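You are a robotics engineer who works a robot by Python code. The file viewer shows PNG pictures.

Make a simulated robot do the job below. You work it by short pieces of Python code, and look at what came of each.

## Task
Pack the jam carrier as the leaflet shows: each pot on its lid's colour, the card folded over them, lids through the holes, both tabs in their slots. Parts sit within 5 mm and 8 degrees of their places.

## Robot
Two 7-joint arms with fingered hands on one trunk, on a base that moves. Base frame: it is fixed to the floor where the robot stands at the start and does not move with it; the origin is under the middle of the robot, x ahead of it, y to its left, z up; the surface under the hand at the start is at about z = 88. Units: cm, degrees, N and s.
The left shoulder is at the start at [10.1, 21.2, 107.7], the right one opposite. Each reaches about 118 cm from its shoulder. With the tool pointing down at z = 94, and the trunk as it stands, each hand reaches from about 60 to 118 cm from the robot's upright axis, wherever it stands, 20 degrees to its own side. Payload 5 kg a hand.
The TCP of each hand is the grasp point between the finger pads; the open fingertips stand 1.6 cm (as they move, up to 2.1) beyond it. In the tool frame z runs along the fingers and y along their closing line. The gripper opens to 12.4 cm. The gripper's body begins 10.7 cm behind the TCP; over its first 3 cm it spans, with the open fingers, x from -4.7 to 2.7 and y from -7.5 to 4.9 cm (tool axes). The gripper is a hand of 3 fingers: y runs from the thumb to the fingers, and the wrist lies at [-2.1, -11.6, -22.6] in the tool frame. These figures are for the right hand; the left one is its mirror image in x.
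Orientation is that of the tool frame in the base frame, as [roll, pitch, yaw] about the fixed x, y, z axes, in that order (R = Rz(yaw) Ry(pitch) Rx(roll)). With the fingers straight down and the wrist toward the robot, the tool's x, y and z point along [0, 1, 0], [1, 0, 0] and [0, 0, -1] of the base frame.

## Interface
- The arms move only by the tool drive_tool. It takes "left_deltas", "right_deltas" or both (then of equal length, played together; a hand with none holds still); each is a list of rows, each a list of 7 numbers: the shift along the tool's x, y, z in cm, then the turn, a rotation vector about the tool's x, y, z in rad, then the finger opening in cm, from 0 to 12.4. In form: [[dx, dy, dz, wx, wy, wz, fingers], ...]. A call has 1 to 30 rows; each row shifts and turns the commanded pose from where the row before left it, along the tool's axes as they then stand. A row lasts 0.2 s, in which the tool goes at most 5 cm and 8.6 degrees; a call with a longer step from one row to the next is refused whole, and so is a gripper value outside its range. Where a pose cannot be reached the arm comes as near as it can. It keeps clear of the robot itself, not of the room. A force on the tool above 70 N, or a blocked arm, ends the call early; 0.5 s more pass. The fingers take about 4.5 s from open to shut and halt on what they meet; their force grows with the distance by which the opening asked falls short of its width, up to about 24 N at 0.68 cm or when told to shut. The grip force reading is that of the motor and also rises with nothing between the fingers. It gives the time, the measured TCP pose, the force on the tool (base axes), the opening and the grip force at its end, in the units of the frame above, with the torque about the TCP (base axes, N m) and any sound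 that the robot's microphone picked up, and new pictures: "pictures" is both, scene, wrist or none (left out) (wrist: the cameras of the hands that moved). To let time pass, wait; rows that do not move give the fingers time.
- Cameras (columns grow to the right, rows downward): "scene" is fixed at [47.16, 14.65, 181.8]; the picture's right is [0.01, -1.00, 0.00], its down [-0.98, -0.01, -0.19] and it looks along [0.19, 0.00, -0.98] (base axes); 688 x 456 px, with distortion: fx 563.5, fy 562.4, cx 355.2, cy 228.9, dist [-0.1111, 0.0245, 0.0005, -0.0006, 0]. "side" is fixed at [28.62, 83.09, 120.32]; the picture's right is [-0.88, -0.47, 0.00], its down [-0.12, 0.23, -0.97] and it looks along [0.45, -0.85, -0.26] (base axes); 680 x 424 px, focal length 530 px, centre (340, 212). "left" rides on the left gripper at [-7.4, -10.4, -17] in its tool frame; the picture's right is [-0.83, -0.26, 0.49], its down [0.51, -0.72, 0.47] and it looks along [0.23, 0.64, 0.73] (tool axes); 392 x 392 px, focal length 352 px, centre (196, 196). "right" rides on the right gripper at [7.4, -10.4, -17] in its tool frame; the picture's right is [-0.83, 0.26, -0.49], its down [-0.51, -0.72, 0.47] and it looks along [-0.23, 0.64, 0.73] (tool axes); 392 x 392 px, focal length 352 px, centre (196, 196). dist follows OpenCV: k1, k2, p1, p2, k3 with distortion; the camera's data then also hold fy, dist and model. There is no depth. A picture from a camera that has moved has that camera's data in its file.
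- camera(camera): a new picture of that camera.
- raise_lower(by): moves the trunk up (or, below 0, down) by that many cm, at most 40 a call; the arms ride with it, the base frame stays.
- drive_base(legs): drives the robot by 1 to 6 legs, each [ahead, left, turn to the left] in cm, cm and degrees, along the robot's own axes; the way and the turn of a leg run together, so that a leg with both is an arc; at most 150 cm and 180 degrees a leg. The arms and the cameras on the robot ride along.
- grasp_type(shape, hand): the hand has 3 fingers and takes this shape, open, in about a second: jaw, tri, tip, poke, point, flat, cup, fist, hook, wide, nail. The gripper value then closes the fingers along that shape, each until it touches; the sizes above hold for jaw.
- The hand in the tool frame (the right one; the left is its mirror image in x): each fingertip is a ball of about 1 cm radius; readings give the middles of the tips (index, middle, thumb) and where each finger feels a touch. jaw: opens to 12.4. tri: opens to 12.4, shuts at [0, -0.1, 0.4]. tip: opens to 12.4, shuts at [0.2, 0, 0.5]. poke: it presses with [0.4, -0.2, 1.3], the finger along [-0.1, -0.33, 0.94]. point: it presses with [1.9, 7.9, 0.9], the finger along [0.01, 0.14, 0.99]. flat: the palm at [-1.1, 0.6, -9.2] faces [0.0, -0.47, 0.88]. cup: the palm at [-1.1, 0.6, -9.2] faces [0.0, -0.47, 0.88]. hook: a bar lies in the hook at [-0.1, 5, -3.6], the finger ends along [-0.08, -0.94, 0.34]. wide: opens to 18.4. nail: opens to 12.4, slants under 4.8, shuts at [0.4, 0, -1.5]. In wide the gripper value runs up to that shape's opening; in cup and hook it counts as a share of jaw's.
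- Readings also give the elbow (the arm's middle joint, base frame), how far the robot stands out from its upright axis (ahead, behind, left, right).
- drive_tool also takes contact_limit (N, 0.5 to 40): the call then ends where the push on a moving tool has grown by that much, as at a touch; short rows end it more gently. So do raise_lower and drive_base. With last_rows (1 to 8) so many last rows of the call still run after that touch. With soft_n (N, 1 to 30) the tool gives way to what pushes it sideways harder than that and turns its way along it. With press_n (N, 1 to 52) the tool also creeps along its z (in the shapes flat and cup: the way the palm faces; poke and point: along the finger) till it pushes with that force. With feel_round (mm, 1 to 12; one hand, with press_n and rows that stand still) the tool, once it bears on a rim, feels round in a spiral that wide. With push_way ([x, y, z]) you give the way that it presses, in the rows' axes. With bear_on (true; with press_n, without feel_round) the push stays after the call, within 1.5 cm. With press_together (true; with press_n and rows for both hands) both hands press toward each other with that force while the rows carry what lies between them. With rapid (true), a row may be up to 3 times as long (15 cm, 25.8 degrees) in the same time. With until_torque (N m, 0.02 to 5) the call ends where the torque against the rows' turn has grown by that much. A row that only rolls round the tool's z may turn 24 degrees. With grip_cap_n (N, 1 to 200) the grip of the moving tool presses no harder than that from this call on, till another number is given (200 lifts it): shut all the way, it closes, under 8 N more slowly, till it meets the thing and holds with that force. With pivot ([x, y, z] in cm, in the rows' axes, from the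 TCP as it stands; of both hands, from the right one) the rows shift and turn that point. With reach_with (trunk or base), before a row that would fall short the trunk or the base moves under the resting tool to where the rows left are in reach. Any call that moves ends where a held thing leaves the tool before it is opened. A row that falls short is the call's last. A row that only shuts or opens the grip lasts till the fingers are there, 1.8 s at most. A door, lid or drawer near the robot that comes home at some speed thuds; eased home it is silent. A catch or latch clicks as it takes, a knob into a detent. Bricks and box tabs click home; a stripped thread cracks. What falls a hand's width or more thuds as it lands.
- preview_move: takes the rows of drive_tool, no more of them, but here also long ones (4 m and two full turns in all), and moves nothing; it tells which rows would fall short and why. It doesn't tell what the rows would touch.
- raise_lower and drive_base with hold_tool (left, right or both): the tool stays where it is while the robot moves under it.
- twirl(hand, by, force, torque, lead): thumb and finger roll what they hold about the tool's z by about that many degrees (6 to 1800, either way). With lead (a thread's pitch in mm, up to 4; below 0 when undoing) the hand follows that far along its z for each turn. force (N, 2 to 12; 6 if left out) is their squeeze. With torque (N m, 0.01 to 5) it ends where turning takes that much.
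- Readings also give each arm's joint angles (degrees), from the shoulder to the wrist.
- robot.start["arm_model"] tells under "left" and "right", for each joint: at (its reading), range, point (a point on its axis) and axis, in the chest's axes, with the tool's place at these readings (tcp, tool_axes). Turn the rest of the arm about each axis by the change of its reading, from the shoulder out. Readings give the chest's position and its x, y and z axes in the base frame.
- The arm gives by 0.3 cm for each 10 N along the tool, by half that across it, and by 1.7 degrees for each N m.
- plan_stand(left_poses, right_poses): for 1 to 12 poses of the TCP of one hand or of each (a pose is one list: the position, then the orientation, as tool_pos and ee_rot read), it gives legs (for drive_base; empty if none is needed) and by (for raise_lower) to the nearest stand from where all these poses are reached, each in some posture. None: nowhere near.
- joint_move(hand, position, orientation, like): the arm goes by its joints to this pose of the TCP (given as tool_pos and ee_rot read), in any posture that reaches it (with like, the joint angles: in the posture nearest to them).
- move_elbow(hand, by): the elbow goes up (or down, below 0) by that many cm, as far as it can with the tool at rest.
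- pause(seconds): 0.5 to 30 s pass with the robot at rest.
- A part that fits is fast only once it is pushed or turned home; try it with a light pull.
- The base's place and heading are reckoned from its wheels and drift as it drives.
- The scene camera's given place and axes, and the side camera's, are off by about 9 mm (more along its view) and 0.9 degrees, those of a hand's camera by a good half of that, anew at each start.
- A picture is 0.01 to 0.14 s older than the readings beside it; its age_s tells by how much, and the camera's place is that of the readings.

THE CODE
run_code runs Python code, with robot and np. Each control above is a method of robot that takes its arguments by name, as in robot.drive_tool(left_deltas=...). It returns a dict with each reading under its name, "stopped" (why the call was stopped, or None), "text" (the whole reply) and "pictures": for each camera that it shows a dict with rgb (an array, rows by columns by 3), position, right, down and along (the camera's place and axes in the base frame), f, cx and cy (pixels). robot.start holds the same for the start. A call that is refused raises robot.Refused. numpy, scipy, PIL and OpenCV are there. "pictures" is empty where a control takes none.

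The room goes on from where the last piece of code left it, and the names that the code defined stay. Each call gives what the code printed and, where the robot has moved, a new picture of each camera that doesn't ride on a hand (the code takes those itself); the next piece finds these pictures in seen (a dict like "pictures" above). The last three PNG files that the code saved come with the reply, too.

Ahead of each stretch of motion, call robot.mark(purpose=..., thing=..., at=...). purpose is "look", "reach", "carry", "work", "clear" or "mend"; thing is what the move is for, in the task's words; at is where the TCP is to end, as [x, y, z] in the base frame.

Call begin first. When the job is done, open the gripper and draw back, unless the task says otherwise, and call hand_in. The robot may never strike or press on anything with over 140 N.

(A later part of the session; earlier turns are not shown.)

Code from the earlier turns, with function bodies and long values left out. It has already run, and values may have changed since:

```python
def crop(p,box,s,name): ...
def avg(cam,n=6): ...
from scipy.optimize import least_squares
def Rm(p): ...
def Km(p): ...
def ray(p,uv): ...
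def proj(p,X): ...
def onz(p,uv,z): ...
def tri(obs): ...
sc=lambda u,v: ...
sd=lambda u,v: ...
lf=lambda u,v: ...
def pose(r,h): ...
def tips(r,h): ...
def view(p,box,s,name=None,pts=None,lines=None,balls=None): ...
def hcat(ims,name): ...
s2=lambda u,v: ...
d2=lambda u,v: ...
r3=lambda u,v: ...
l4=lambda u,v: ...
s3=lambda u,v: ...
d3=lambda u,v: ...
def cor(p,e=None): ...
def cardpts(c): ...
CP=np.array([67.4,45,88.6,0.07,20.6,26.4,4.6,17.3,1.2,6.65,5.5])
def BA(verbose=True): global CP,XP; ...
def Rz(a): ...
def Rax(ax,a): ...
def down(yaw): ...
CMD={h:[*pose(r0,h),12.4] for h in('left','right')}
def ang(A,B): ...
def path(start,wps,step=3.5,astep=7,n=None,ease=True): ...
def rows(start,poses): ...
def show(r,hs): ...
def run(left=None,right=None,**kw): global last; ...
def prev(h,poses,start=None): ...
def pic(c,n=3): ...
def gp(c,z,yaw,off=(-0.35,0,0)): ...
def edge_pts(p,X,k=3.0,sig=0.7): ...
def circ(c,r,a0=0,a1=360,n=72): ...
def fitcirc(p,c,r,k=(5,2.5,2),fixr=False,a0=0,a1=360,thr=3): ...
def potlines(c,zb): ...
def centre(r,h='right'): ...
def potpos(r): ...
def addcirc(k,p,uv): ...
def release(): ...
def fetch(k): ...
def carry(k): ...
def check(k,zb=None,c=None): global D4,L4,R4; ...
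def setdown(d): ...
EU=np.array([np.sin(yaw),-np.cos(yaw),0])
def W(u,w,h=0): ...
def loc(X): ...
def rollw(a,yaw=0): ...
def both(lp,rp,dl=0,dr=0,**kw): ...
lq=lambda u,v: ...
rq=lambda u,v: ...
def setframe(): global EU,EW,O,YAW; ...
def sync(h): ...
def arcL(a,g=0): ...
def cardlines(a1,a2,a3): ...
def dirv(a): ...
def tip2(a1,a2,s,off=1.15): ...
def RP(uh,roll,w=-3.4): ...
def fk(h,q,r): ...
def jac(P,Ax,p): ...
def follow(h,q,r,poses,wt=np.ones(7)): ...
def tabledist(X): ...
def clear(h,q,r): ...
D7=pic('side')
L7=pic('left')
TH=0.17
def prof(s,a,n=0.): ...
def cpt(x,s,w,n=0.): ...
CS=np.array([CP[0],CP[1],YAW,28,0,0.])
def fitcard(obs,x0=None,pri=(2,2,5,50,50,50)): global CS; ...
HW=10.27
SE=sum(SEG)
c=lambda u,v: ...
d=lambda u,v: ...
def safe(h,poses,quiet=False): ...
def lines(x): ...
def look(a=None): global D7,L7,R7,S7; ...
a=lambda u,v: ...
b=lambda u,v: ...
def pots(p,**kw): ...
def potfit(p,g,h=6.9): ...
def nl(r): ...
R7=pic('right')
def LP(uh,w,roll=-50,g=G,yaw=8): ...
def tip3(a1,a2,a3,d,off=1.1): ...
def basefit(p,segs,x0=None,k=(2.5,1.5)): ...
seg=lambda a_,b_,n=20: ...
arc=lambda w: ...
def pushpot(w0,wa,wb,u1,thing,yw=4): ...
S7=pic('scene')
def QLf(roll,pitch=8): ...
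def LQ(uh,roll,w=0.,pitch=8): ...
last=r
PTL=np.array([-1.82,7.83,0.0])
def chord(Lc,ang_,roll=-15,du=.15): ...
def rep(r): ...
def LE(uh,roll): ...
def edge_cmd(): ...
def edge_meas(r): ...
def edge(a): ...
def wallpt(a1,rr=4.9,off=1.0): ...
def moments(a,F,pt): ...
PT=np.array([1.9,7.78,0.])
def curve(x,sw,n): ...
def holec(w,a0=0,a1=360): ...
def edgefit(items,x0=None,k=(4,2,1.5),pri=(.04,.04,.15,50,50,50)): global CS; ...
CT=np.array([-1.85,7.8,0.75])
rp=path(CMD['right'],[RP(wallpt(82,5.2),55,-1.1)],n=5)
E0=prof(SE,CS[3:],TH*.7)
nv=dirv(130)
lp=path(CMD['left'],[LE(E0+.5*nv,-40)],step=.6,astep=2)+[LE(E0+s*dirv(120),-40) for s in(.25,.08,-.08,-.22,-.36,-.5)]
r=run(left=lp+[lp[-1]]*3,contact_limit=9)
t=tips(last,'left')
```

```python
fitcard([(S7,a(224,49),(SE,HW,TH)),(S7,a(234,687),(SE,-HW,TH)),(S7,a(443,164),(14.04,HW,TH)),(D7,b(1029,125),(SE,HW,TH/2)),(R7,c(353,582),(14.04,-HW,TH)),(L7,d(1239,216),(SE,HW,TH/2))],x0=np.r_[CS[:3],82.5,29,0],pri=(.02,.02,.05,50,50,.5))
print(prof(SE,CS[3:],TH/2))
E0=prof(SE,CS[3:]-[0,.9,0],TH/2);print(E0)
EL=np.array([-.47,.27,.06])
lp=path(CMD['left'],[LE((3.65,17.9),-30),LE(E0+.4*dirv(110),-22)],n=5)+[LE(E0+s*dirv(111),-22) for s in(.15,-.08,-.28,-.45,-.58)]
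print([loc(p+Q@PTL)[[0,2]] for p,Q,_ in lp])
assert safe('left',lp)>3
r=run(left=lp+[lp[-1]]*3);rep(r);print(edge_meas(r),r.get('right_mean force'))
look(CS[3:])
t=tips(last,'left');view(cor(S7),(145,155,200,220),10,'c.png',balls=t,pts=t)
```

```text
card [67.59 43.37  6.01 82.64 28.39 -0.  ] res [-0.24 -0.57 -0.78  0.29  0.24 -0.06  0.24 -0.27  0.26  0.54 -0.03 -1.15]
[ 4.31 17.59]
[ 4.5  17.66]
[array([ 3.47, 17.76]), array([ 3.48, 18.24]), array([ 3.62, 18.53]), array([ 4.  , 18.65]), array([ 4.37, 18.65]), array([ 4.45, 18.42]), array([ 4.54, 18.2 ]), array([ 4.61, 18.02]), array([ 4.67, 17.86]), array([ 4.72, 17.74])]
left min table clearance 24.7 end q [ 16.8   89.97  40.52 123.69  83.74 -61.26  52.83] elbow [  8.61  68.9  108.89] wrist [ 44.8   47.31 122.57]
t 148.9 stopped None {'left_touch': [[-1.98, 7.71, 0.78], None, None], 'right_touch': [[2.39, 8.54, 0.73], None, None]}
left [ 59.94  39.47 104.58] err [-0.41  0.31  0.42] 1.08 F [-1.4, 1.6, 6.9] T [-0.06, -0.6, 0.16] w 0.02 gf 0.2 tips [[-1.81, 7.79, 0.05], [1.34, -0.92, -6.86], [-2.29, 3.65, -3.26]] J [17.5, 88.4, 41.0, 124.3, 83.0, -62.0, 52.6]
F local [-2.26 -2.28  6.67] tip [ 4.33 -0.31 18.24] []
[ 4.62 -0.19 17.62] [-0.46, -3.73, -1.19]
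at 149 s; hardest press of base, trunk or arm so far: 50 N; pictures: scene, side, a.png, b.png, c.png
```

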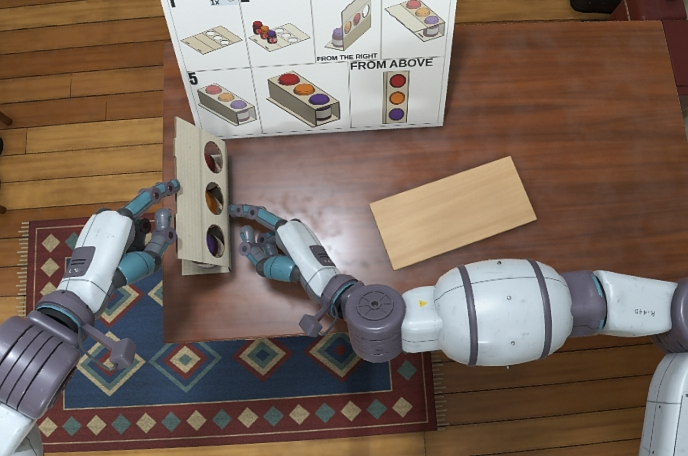

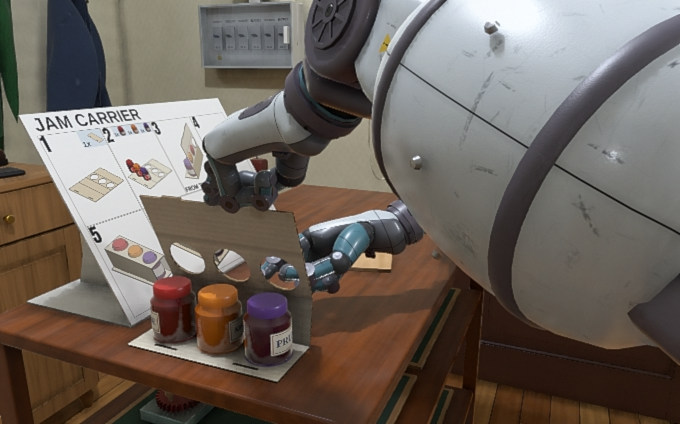

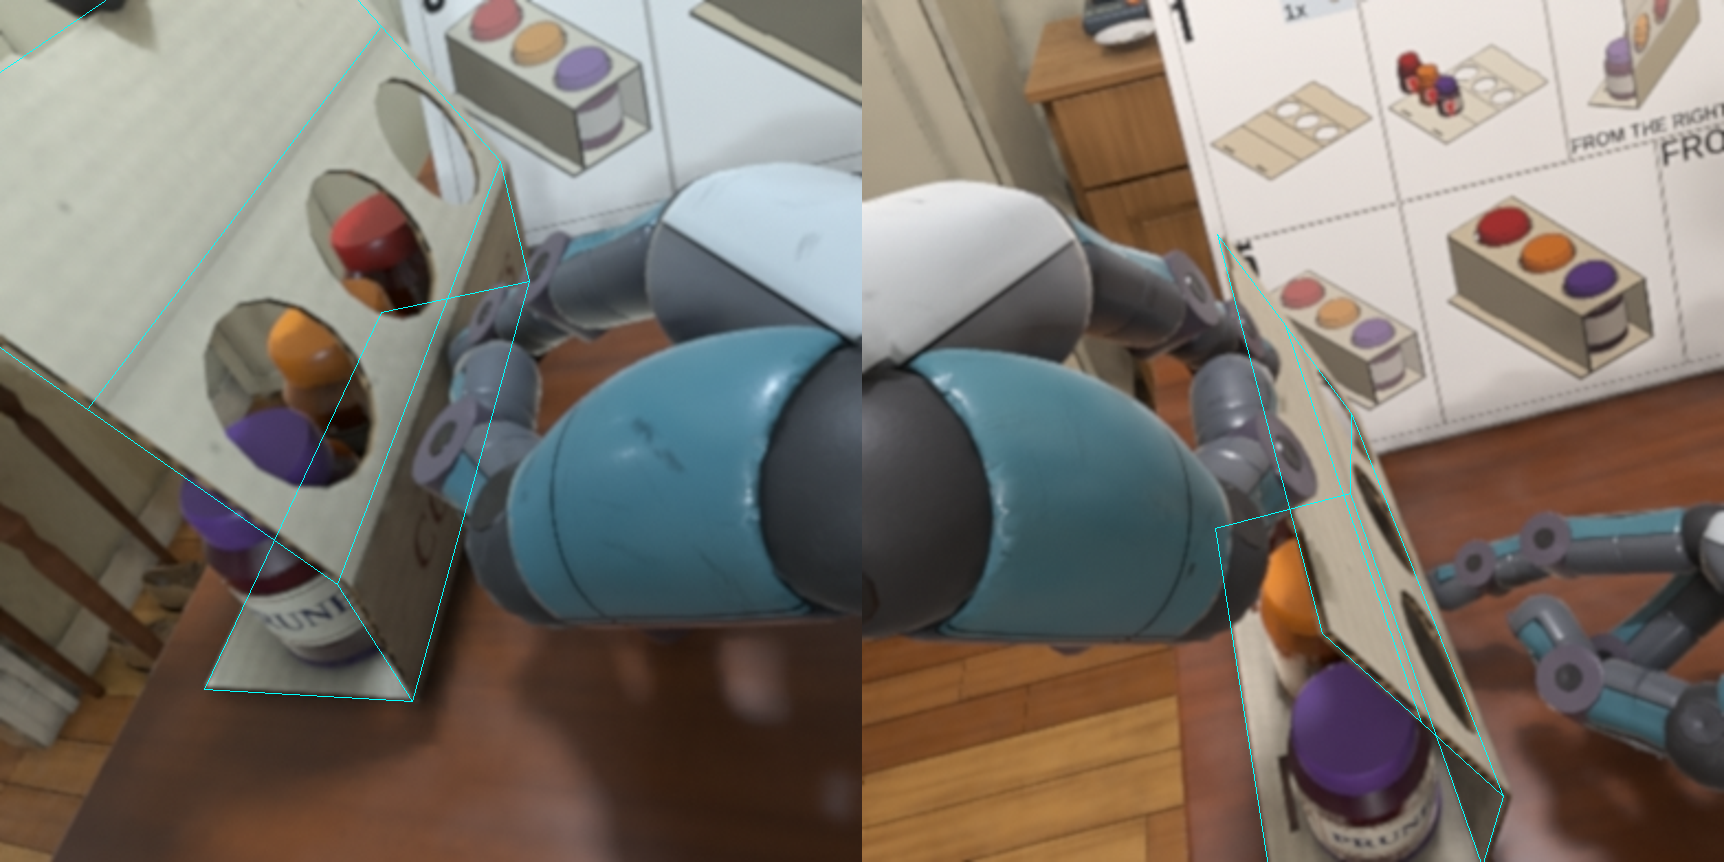

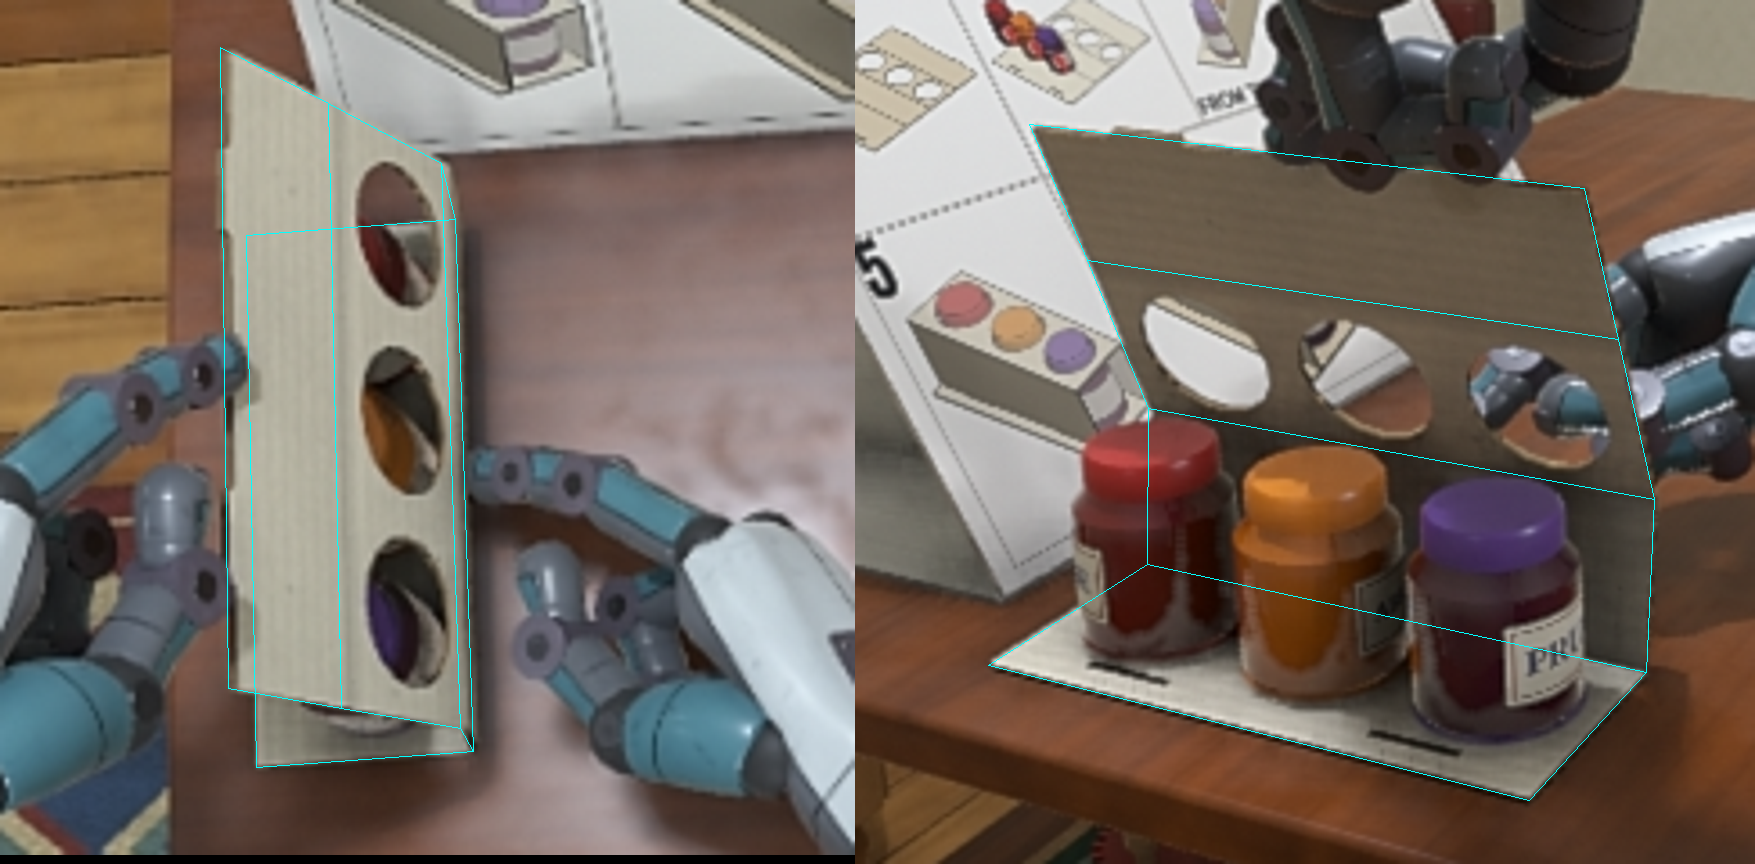

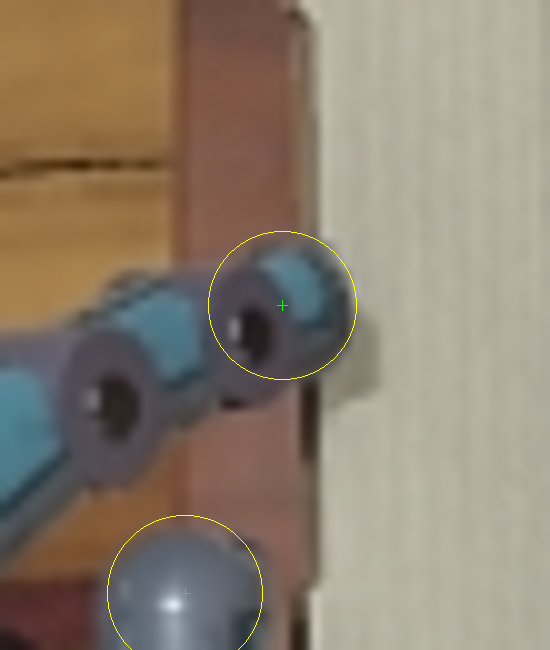

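```python
C2=prof(14.04,(82.6,0,0),TH/2);e=edge_cmd()[[0,2]]-C2;print(np.linalg.norm(e),np.degrees(np.arctan2(e[1],e[0])))
def LEw(uh,roll,w):
    Q=QLf(roll);return [W(uh[0],w,uh[1])-Q@CT-EL,Q,12.4]
K=np.array([(110.2,12.0,-22,-.25),(114,11.8,-22,-.38),(120,11.5,-23,-.46),(126,11.15,-27,-.52),(131,10.8,-32,-.58),(134,10.5,-35,-.6),(137,10.25,-38,-.6)])
ss=np.linspace(0,6,19)[1:];KK=np.array([np.interp(ss,np.arange(7),K[:,j]) for j in range(4)]).T
lp=[LEw(C2+rr*dirv(t_),ro,w) for t_,rr,ro,w in KK]
assert safe('left',lp)>3
robot.mark(purpose='work',thing='card',at=list(map(float,lp[-1][0])))
r=run(left=lp+[lp[-1]]*3);rep(r);print(edge_meas(r),r.get('right_mean force'))
look((81,30,60))
```

```text
12.002021097544697 110.10197086484226
left min table clearance 22.0 end q [ 16.16  76.54  38.97 120.74  89.84 -55.61  45.74] elbow [ 4.6  68.19 98.26] wrist [ 43.64  54.96 114.49]
t 153.4 stopped None {'left_touch': [[-1.06, 7.68, 0.22], None, None]}
left [59.21 42.28 99.38] err [-0.47  0.15 -0.1 ] 0.09 F [0.3, -0.6, 0.6] T [-0.01, -0.05, -0.01] w 11.88 gf 0.0 tips [[-1.98, 7.66, 0.02], [1.34, -0.92, -6.86], [-2.29, 3.65, -3.26]] J [15.1, 75.5, 40.6, 121.1, 90.0, -56.3, 44.9]
F local [0.19 0.06 0.97] tip [ 1.13 -0.86 13.32] []
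[ 1.46 -0.62 12.68] [0.09, -0.04, 0.24]
at 153 s; hardest press of base, trunk or arm so far: 50 N; pictures: scene, side, a.png, b.png
```

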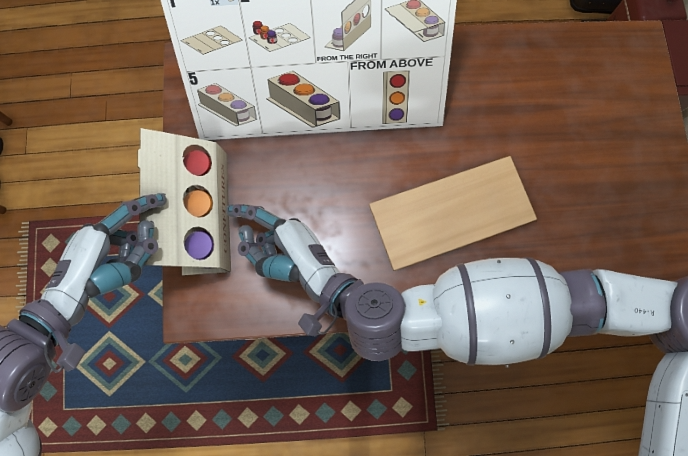

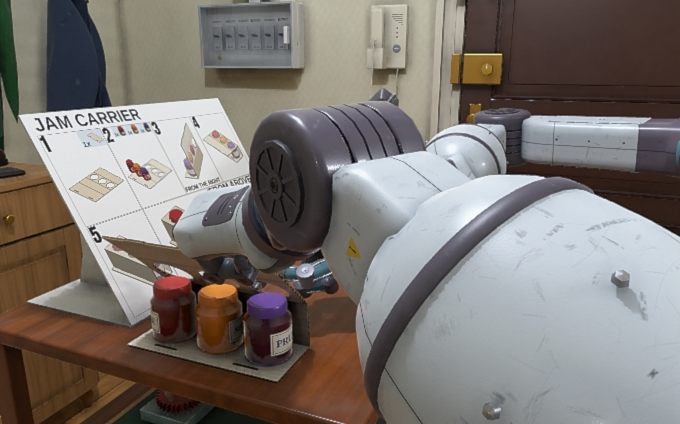

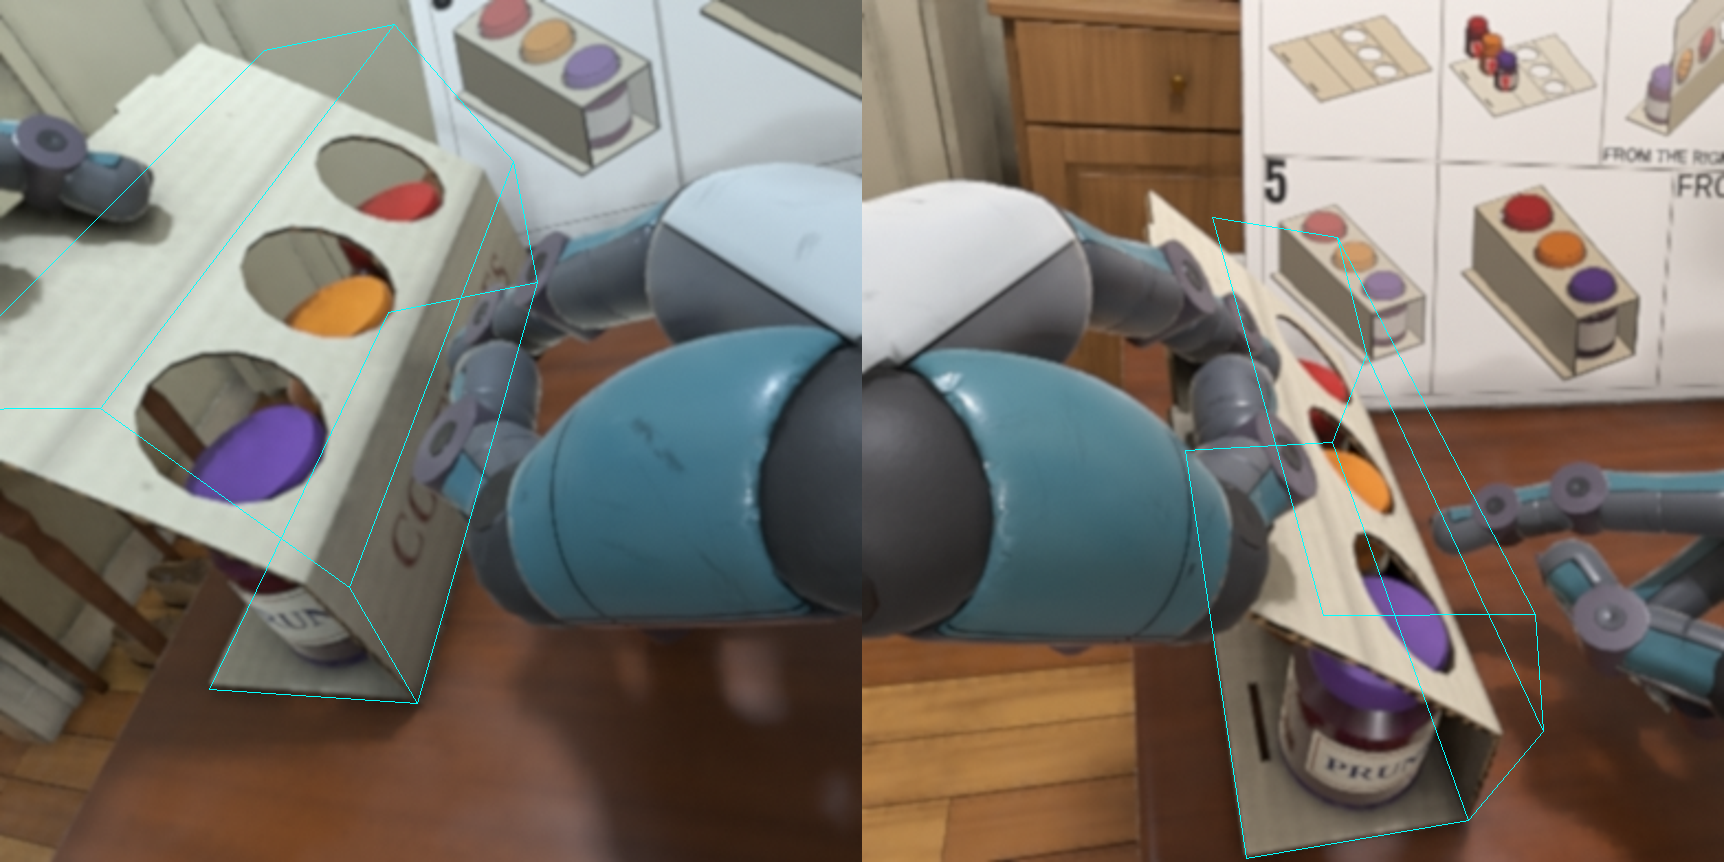

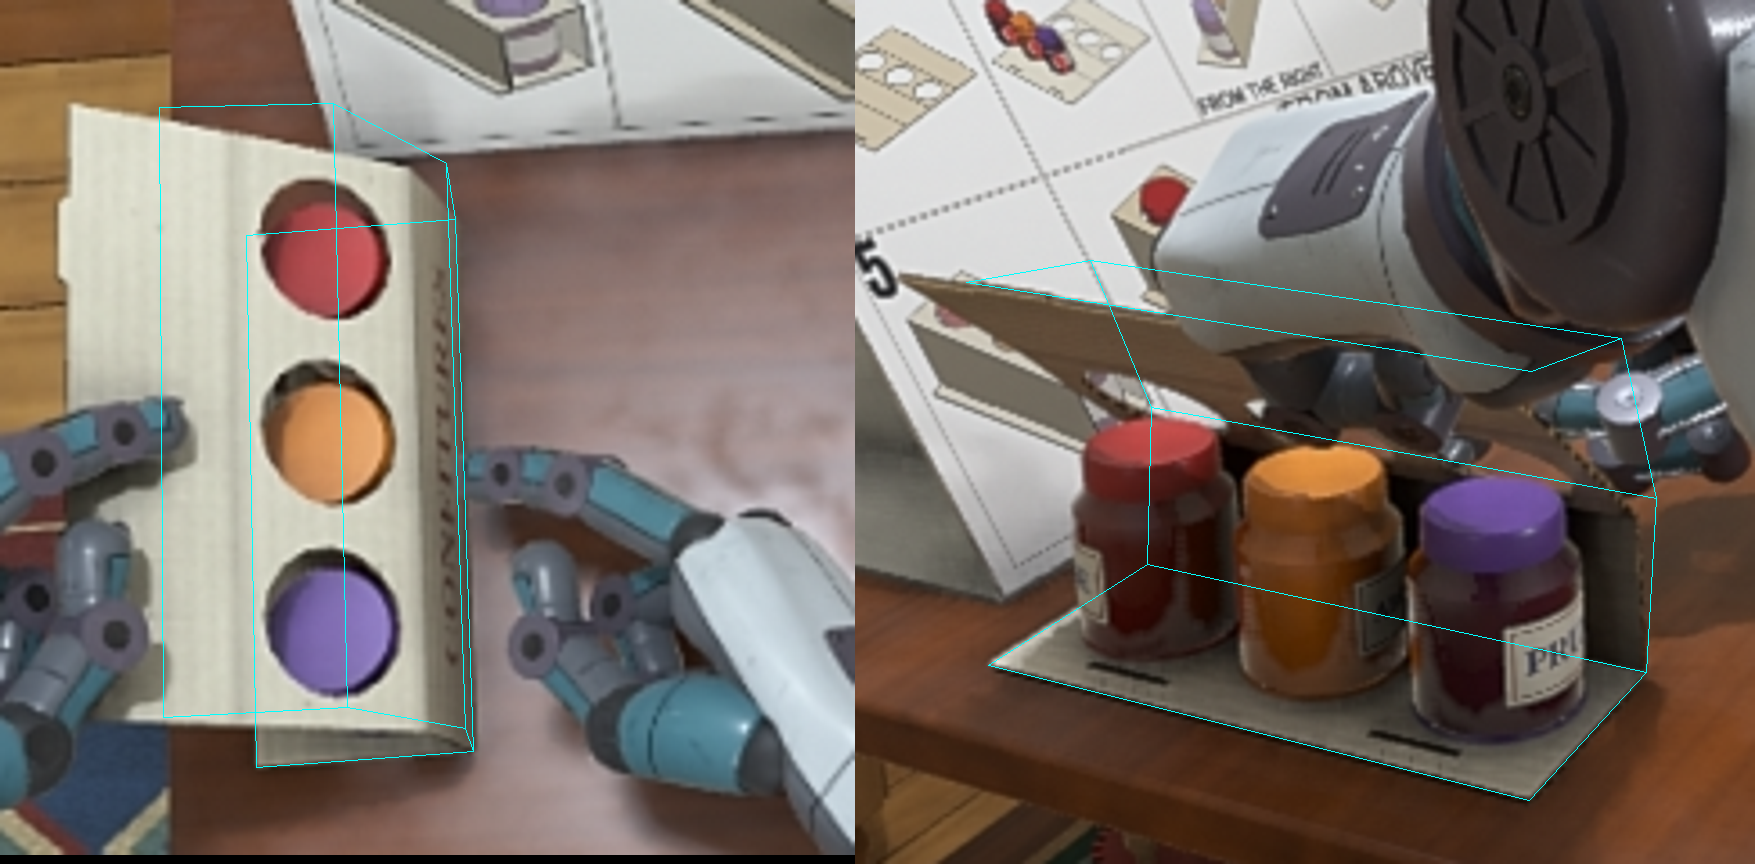

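```python
fitcard([(S7,a(72,102),(SE,HW,TH)),(S7,a(409,167),(14.04,HW,TH)),(D7,b(899,272),(SE,HW,TH)),(R7,c(198,42),(SE,HW,TH)),(R7,c(307,582),(14.04,-HW,TH)),(R7,c(231,427),(17.45,-6.62,TH)),(R7,c(318,282),(17.45,0,TH)),(L7,d(1151,190),(SE,HW,TH)),(L7,d(1501,731),(14.04,-HW,TH))],x0=np.r_[CS[:3],94.5,45,2],pri=(.02,.02,.05,50,50,2))
edgefit([(R7,holec(w),TH) for w in(6.62,0,-6.62)]+[(S7,holec(w),TH) for w in(6.62,0,-6.62)]+[(R7,seg((14.3,-HW),(22,-HW)),TH),(L7,seg((14.3,-HW),(24,-HW)),TH),(S7,seg((17,HW),(26.3,HW)),TH),(S7,seg((SE,7.3),(SE,10)),TH),(R7,seg((18,HW),(26.4,HW)),TH),(R7,seg((SE,7.3),(SE,10)),TH)],pri=(.01,.01,.04,50,50,50))
BC=np.array([-1.85,7.7,-.15])
def ball(r): p,Q=pose(r,'left');return loc(p+Q@BC)
print(edge(CS[3:]),ball(last),prof(24.3,CS[3:],TH+.9),[l for l in last['text'].split('\n')][-6:])
view(cor(S7),(165,135,240,280),6,'c.png',lines=[circ(W(4.64,w,6.9),2.17) for w in(6.62,0,-6.62)])
```

```text
card [67.62 43.38  6.03 94.67 44.6  -2.44] res [-0.59 -0.37  0.05 -0.4  -0.37 -0.68  0.22  0.4  -1.67  1.61  1.15 -0.48  0.38  0.12 -0.9  -0.78  1.79  2.05]
edgefit [67.61 43.38  6.02 94.01 43.64  1.42] 0.29335326259727756 360
[-1.69 14.31] [ 0.92 -0.87 13.37] [ 0.65 13.47] ['robot x, y, heading: [-5.51, 0.03, -0.1]', 'stands out: [73.8, 29.8, 76.4, 40.0]', 'chest position: [3.43, -0.14, 108.9]', 'chest axes: [[0.8024, -0.0021, -0.5968], [0.0027, 1.0, 0.0], [0.5968, -0.0016, 0.8024]]', 'hardest press of base, trunk or arm so far: 50 N', 'stops so far: 2']
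at 153 s; hardest press of base, trunk or arm so far: 50 N; pictures: c.png
```

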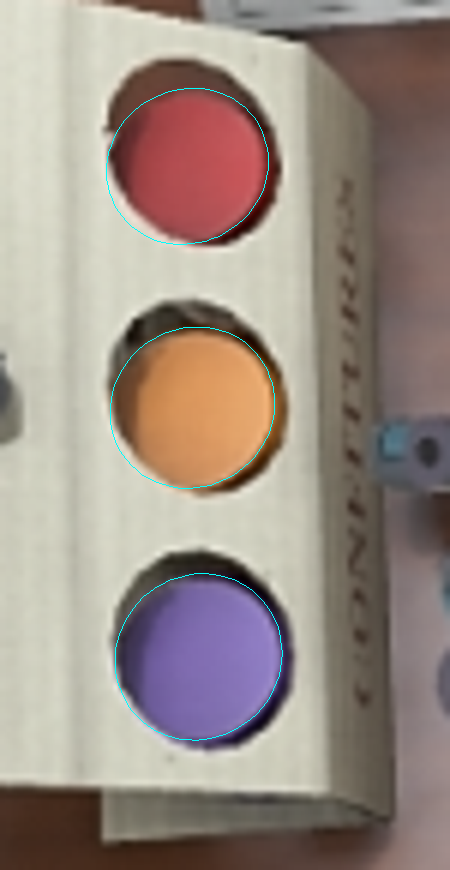

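```python
CS[:3]=67.58,43.38,6.03;CP[0],CP[1],CP[3]=CS[0],CS[1],np.radians(CS[2]);setframe()
EL=np.array([-.5,.22,-.05])
def LB(uh,roll,w=-.8,pitch=8):
    Q=QLf(roll,pitch);return [W(uh[0],w,uh[1])-Q@BC-EL,Q,12.4]
A0=(94,44.5,2);e=edge(A0)
wp=[LB(prof(25.5,A0,TH+.97),-38),LB(prof(SE,A0,TH+.95),-38)]+[LB(e+.93*dirv(t_),-38) for t_ in(75,95,113)]
lp=path(CMD['left'],wp,step=.5)
lp+=path(lp[-1],[LB(edge((90,52,4))+.88*dirv(115),-40),LB(edge((85,62,6))+.85*dirv(119),-44)],n=7)
print(len(lp),edge((85,62,6)));assert safe('left',lp)>3
robot.mark(purpose='work',thing='card',at=list(map(float,LB(edge((83,84,8))+.85*dirv(122),-47)[0])))
r=run(left=lp+[lp[-1]]*3);rep(r);print(ball(r),r.get('right_mean force'))
look((85,62,6))
```

```text
16 [-2.23 12.28]
left min table clearance 22.2 end q [ 15.87  71.77  40.71 116.69  95.89 -56.12  39.39] elbow [ 3.25 67.2  94.83] wrist [ 43.19  59.69 112.44]
t 157.4 stopped None {'left_touch': [[-0.97, 7.65, 0.32], None, None]}
left [58.94 45.68 99.  ] err [-0.45  0.29 -0.03] 0.29 F [0.9, -1.2, 1.0] T [0.04, -0.05, -0.01] w 11.88 gf 0.1 tips [[-1.81, 7.67, -0.03], [1.34, -0.92, -6.86], [-2.29, 3.65, -3.26]] J [16.2, 70.6, 41.3, 117.1, 95.4, -57.2, 39.3]
F local [0.48 0.55 0.88] tip [-2.66 -0.77 12.97] []
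[-2.72 -0.76 13.09] [0.23, -0.22, 0.31]
at 157 s; hardest press of base, trunk or arm so far: 50 N; pictures: scene, side, a.png, b.png
```

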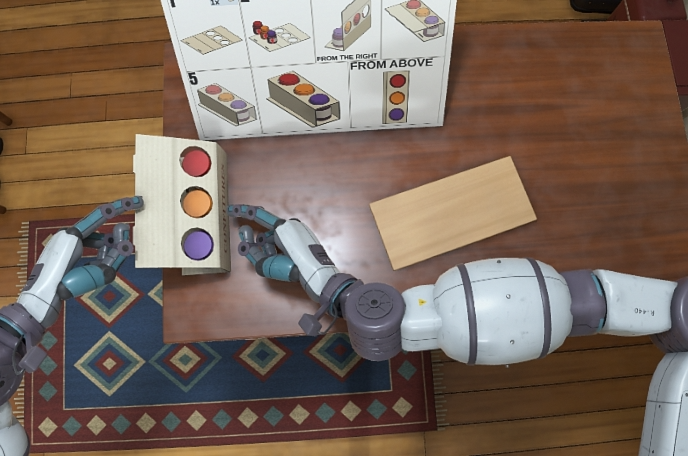

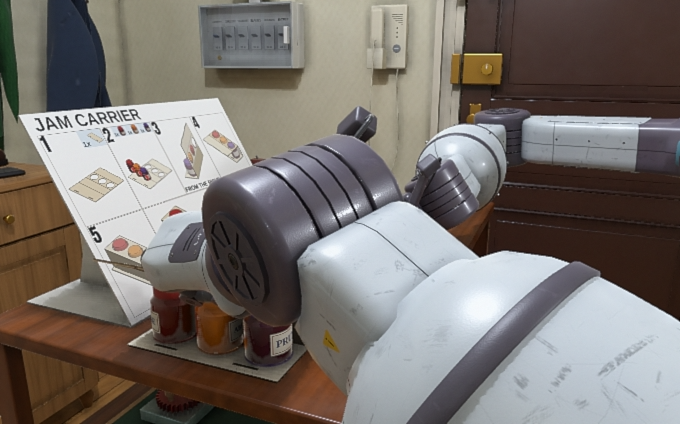

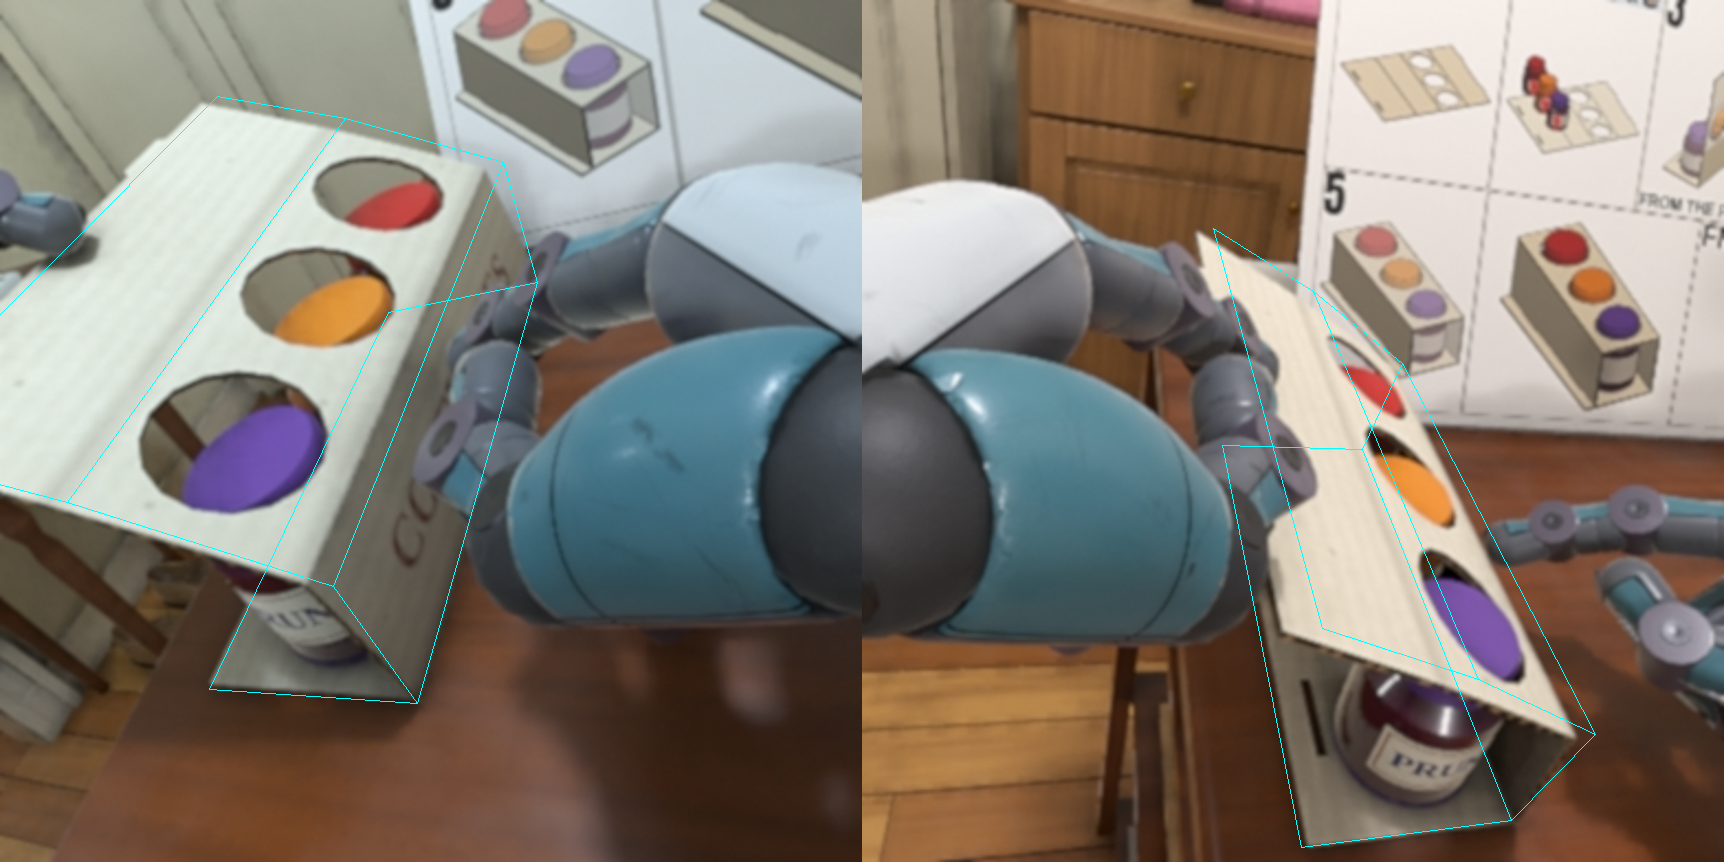

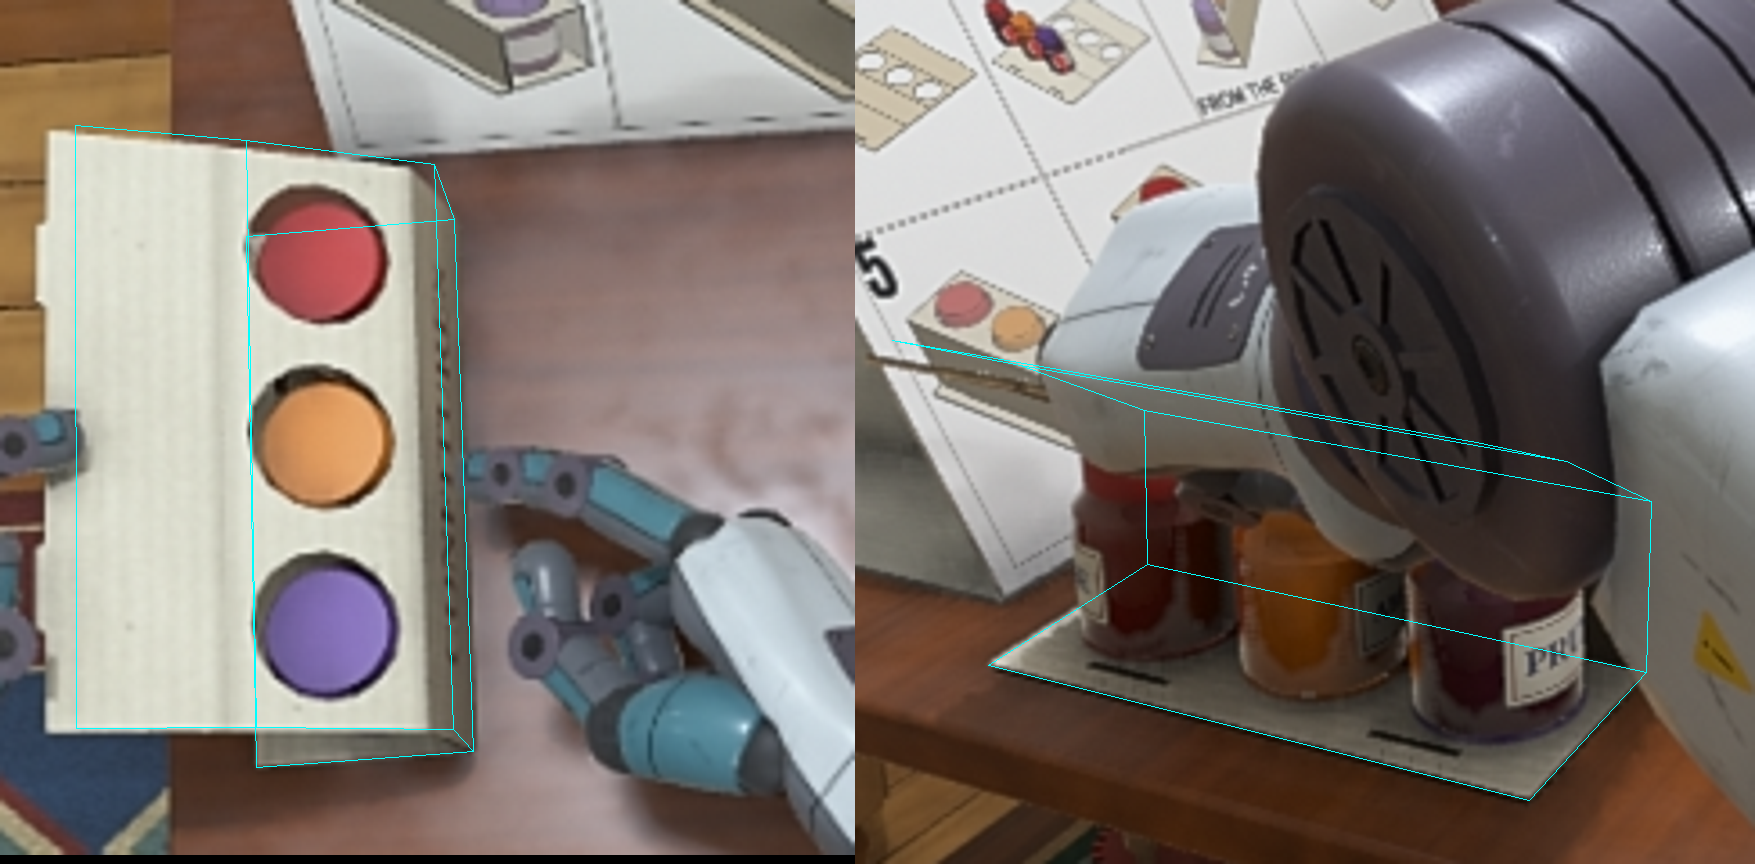

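```python
import inspect
print(CMD, CS)
look((94,55,3))
```

```text
{'left': [array([59.39, 45.39, 99.03]), array([[-0.08,  0.97,  0.21],
       [ 0.72,  0.2 , -0.67],
       [-0.69,  0.1 , -0.71]]), 12.4], 'right': [array([59.88, 31.55, 91.47]), array([[-0.06,  0.99, -0.09],
       [ 0.57,  0.11,  0.81],
       [ 0.82, -0.  , -0.57]]), 12.4]} [67.58 43.38  6.03 94.01 43.64  1.42]
at 157 s; hardest press of base, trunk or arm so far: 50 N; pictures: a.png, b.png
```

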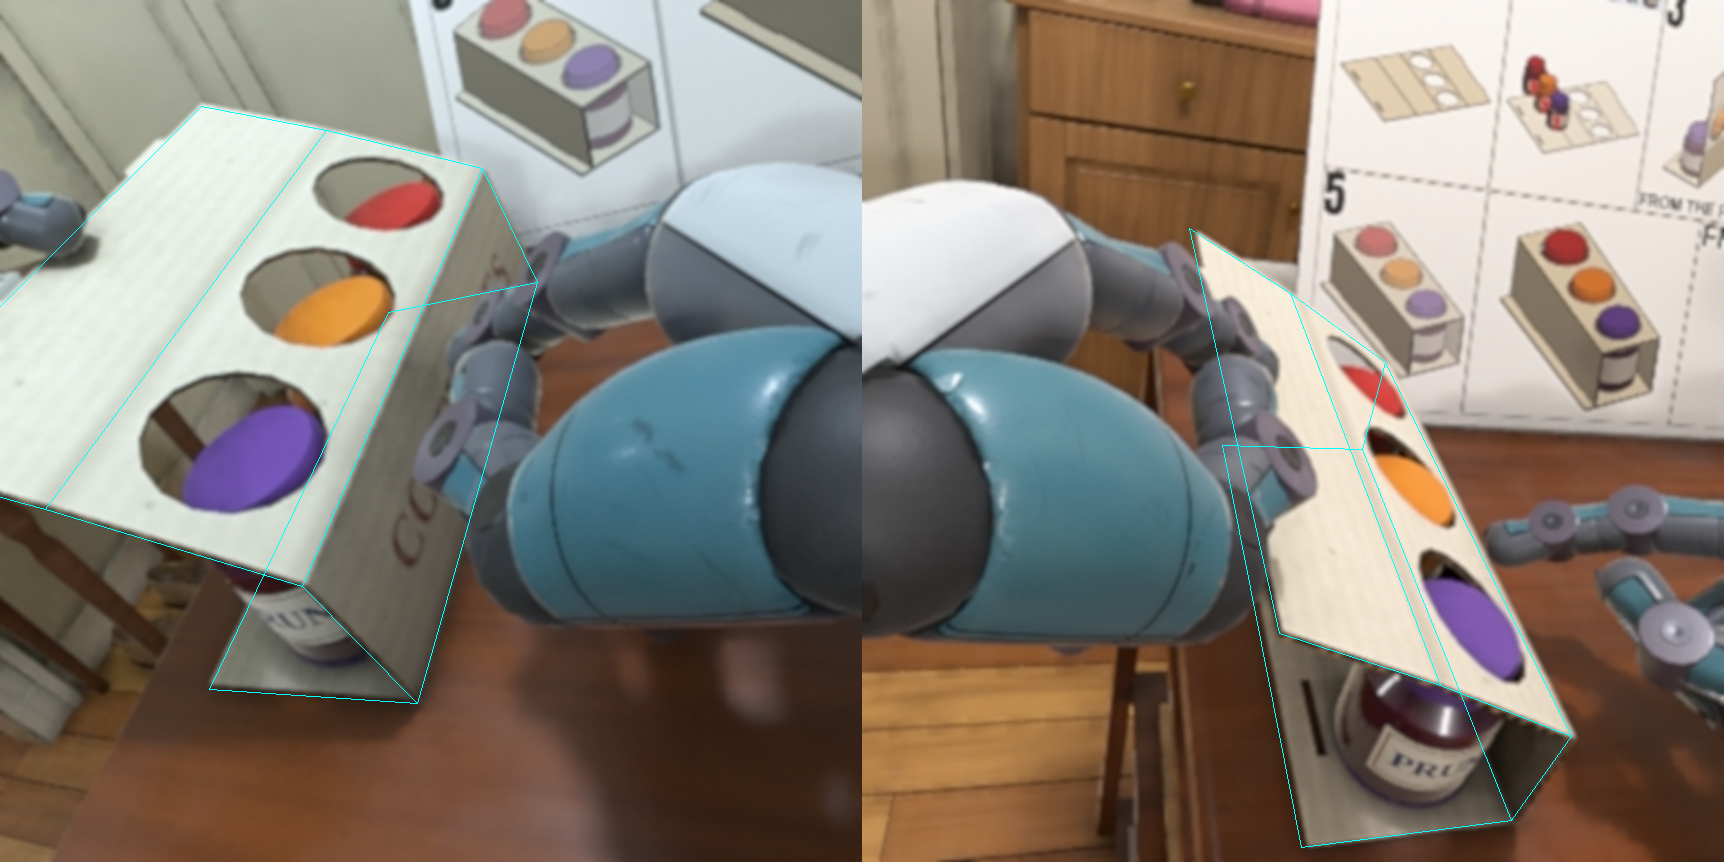

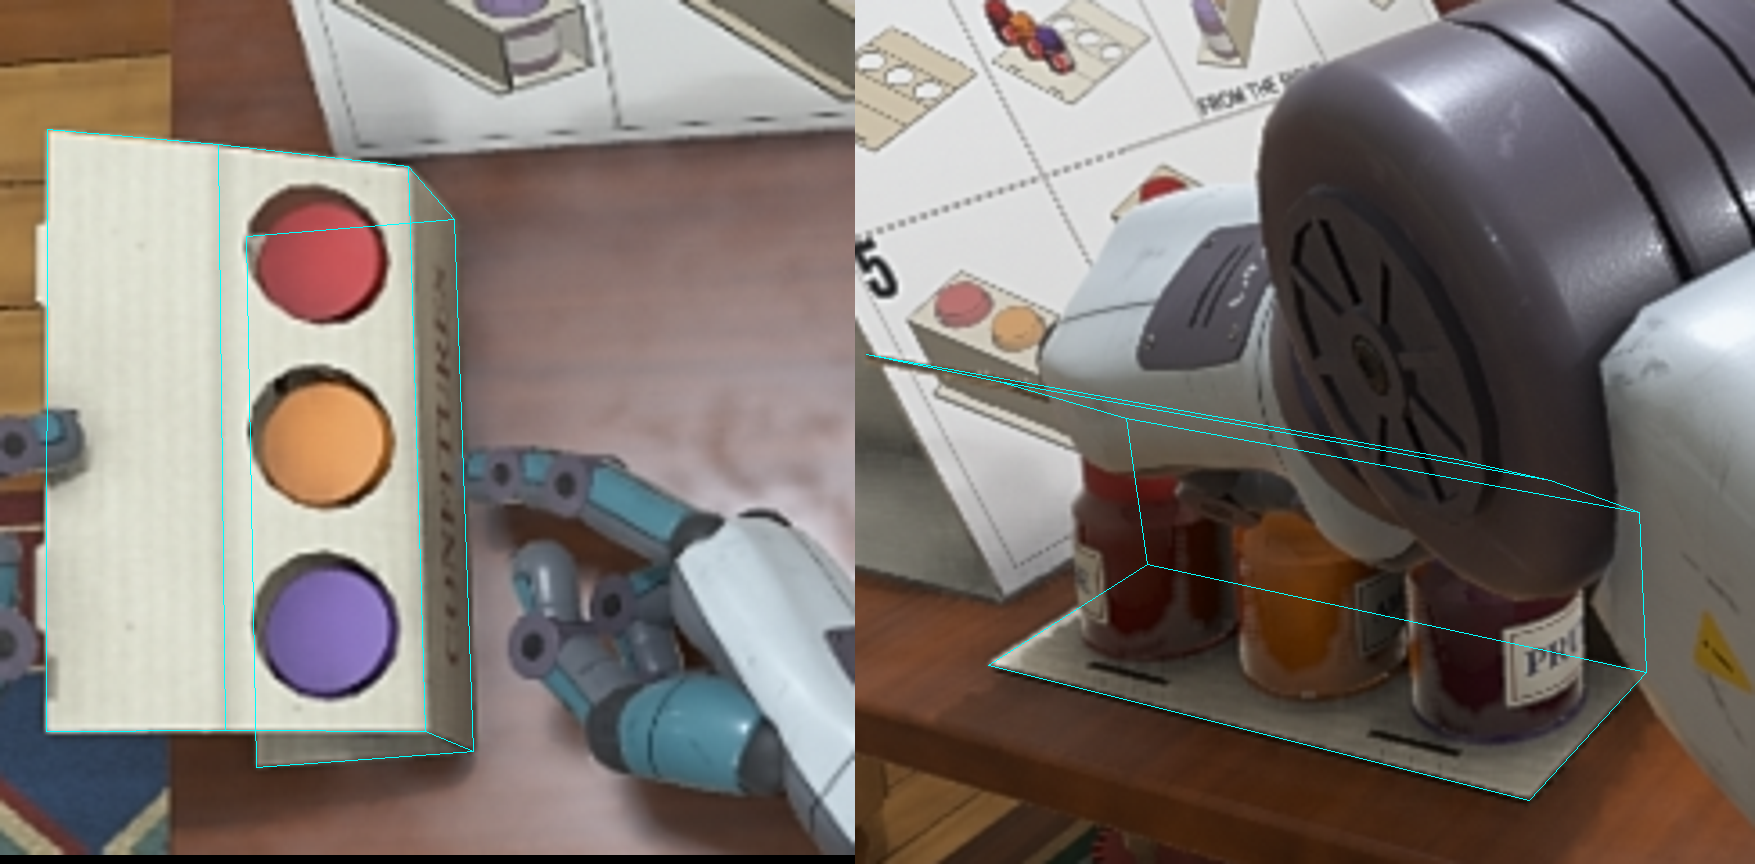

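```python
print(loc(tips(last,'right')), wallpt(89), loc(CMD['right'][0]+CMD['right'][1]@PT))
lp=path(CMD['left'],[LB((-3.05,11.4),-44),LB((-3.35,9.8),-44)],step=.45)
rc=[CMD['right'][0]-0.55*EU,CMD['right'][1],12.4]
rp=path(CMD['right'],[rc],n=len(lp))
safe('left',lp);safe('right',rp)
robot.mark(purpose='work',thing='card: fold the top down over the lids',at=list(lp[-1][0]))
r=both(lp+[lp[-1]]*3,rp);rep(r);print(ball(r))
look((93,72,4))
```

```text
[[ 9.89 -1.26  5.15]
 [17.55 -9.91  6.42]
 [12.29 -5.28  7.33]] [9.23 4.8 ] [ 9.87 -1.12  4.91]
left min table clearance 20.7 end q [ 15.36  69.21  39.01 116.28  94.81 -55.21  36.63] elbow [ 2.42 66.56 92.84] wrist [ 43.12  60.39 109.22]
right min table clearance 8.5 end q [125.12  18.04 -94.85 114.15  30.58 -46.76 135.44] elbow [ 51.52 -32.85 106.16] wrist [ 50.37  11.3  102.67]
t 160.1 stopped None {'left_touch': [[-1.06, 7.63, 0.47], None, None]}
left [58.82 46.21 95.84] err [-0.5   0.12  0.04] 0.38 F [0.3, 0.9, 0.6] T [0.0, -0.04, 0.01] w 11.88 gf 0.1 tips [[-1.81, 7.67, -0.03], [1.34, -0.92, -6.86], [-2.29, 3.65, -3.26]] J [14.4, 68.5, 40.4, 116.7, 94.7, -55.5, 36.4]
right [59.8  32.16 91.49] err [-0.02  0.06  0.02] 0.21 F [-0.5, -0.1, 0.1] T [-0.01, -0.02, 0.0] w 11.91 gf 0.1 tips [[1.89, 7.7, 0.01], [-1.44, -0.94, -7.02], [2.31, 3.68, -3.22]] J [124.9, 18.1, -94.7, 114.2, 30.1, -47.0, 135.6]
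F local [-0.02  0.59  1.27] tip [-3.23 -0.83  9.81] []
[-3.28 -0.82  9.93]
at 160 s; hardest press of base, trunk or arm so far: 50 N; pictures: scene, side, a.png, b.png
```

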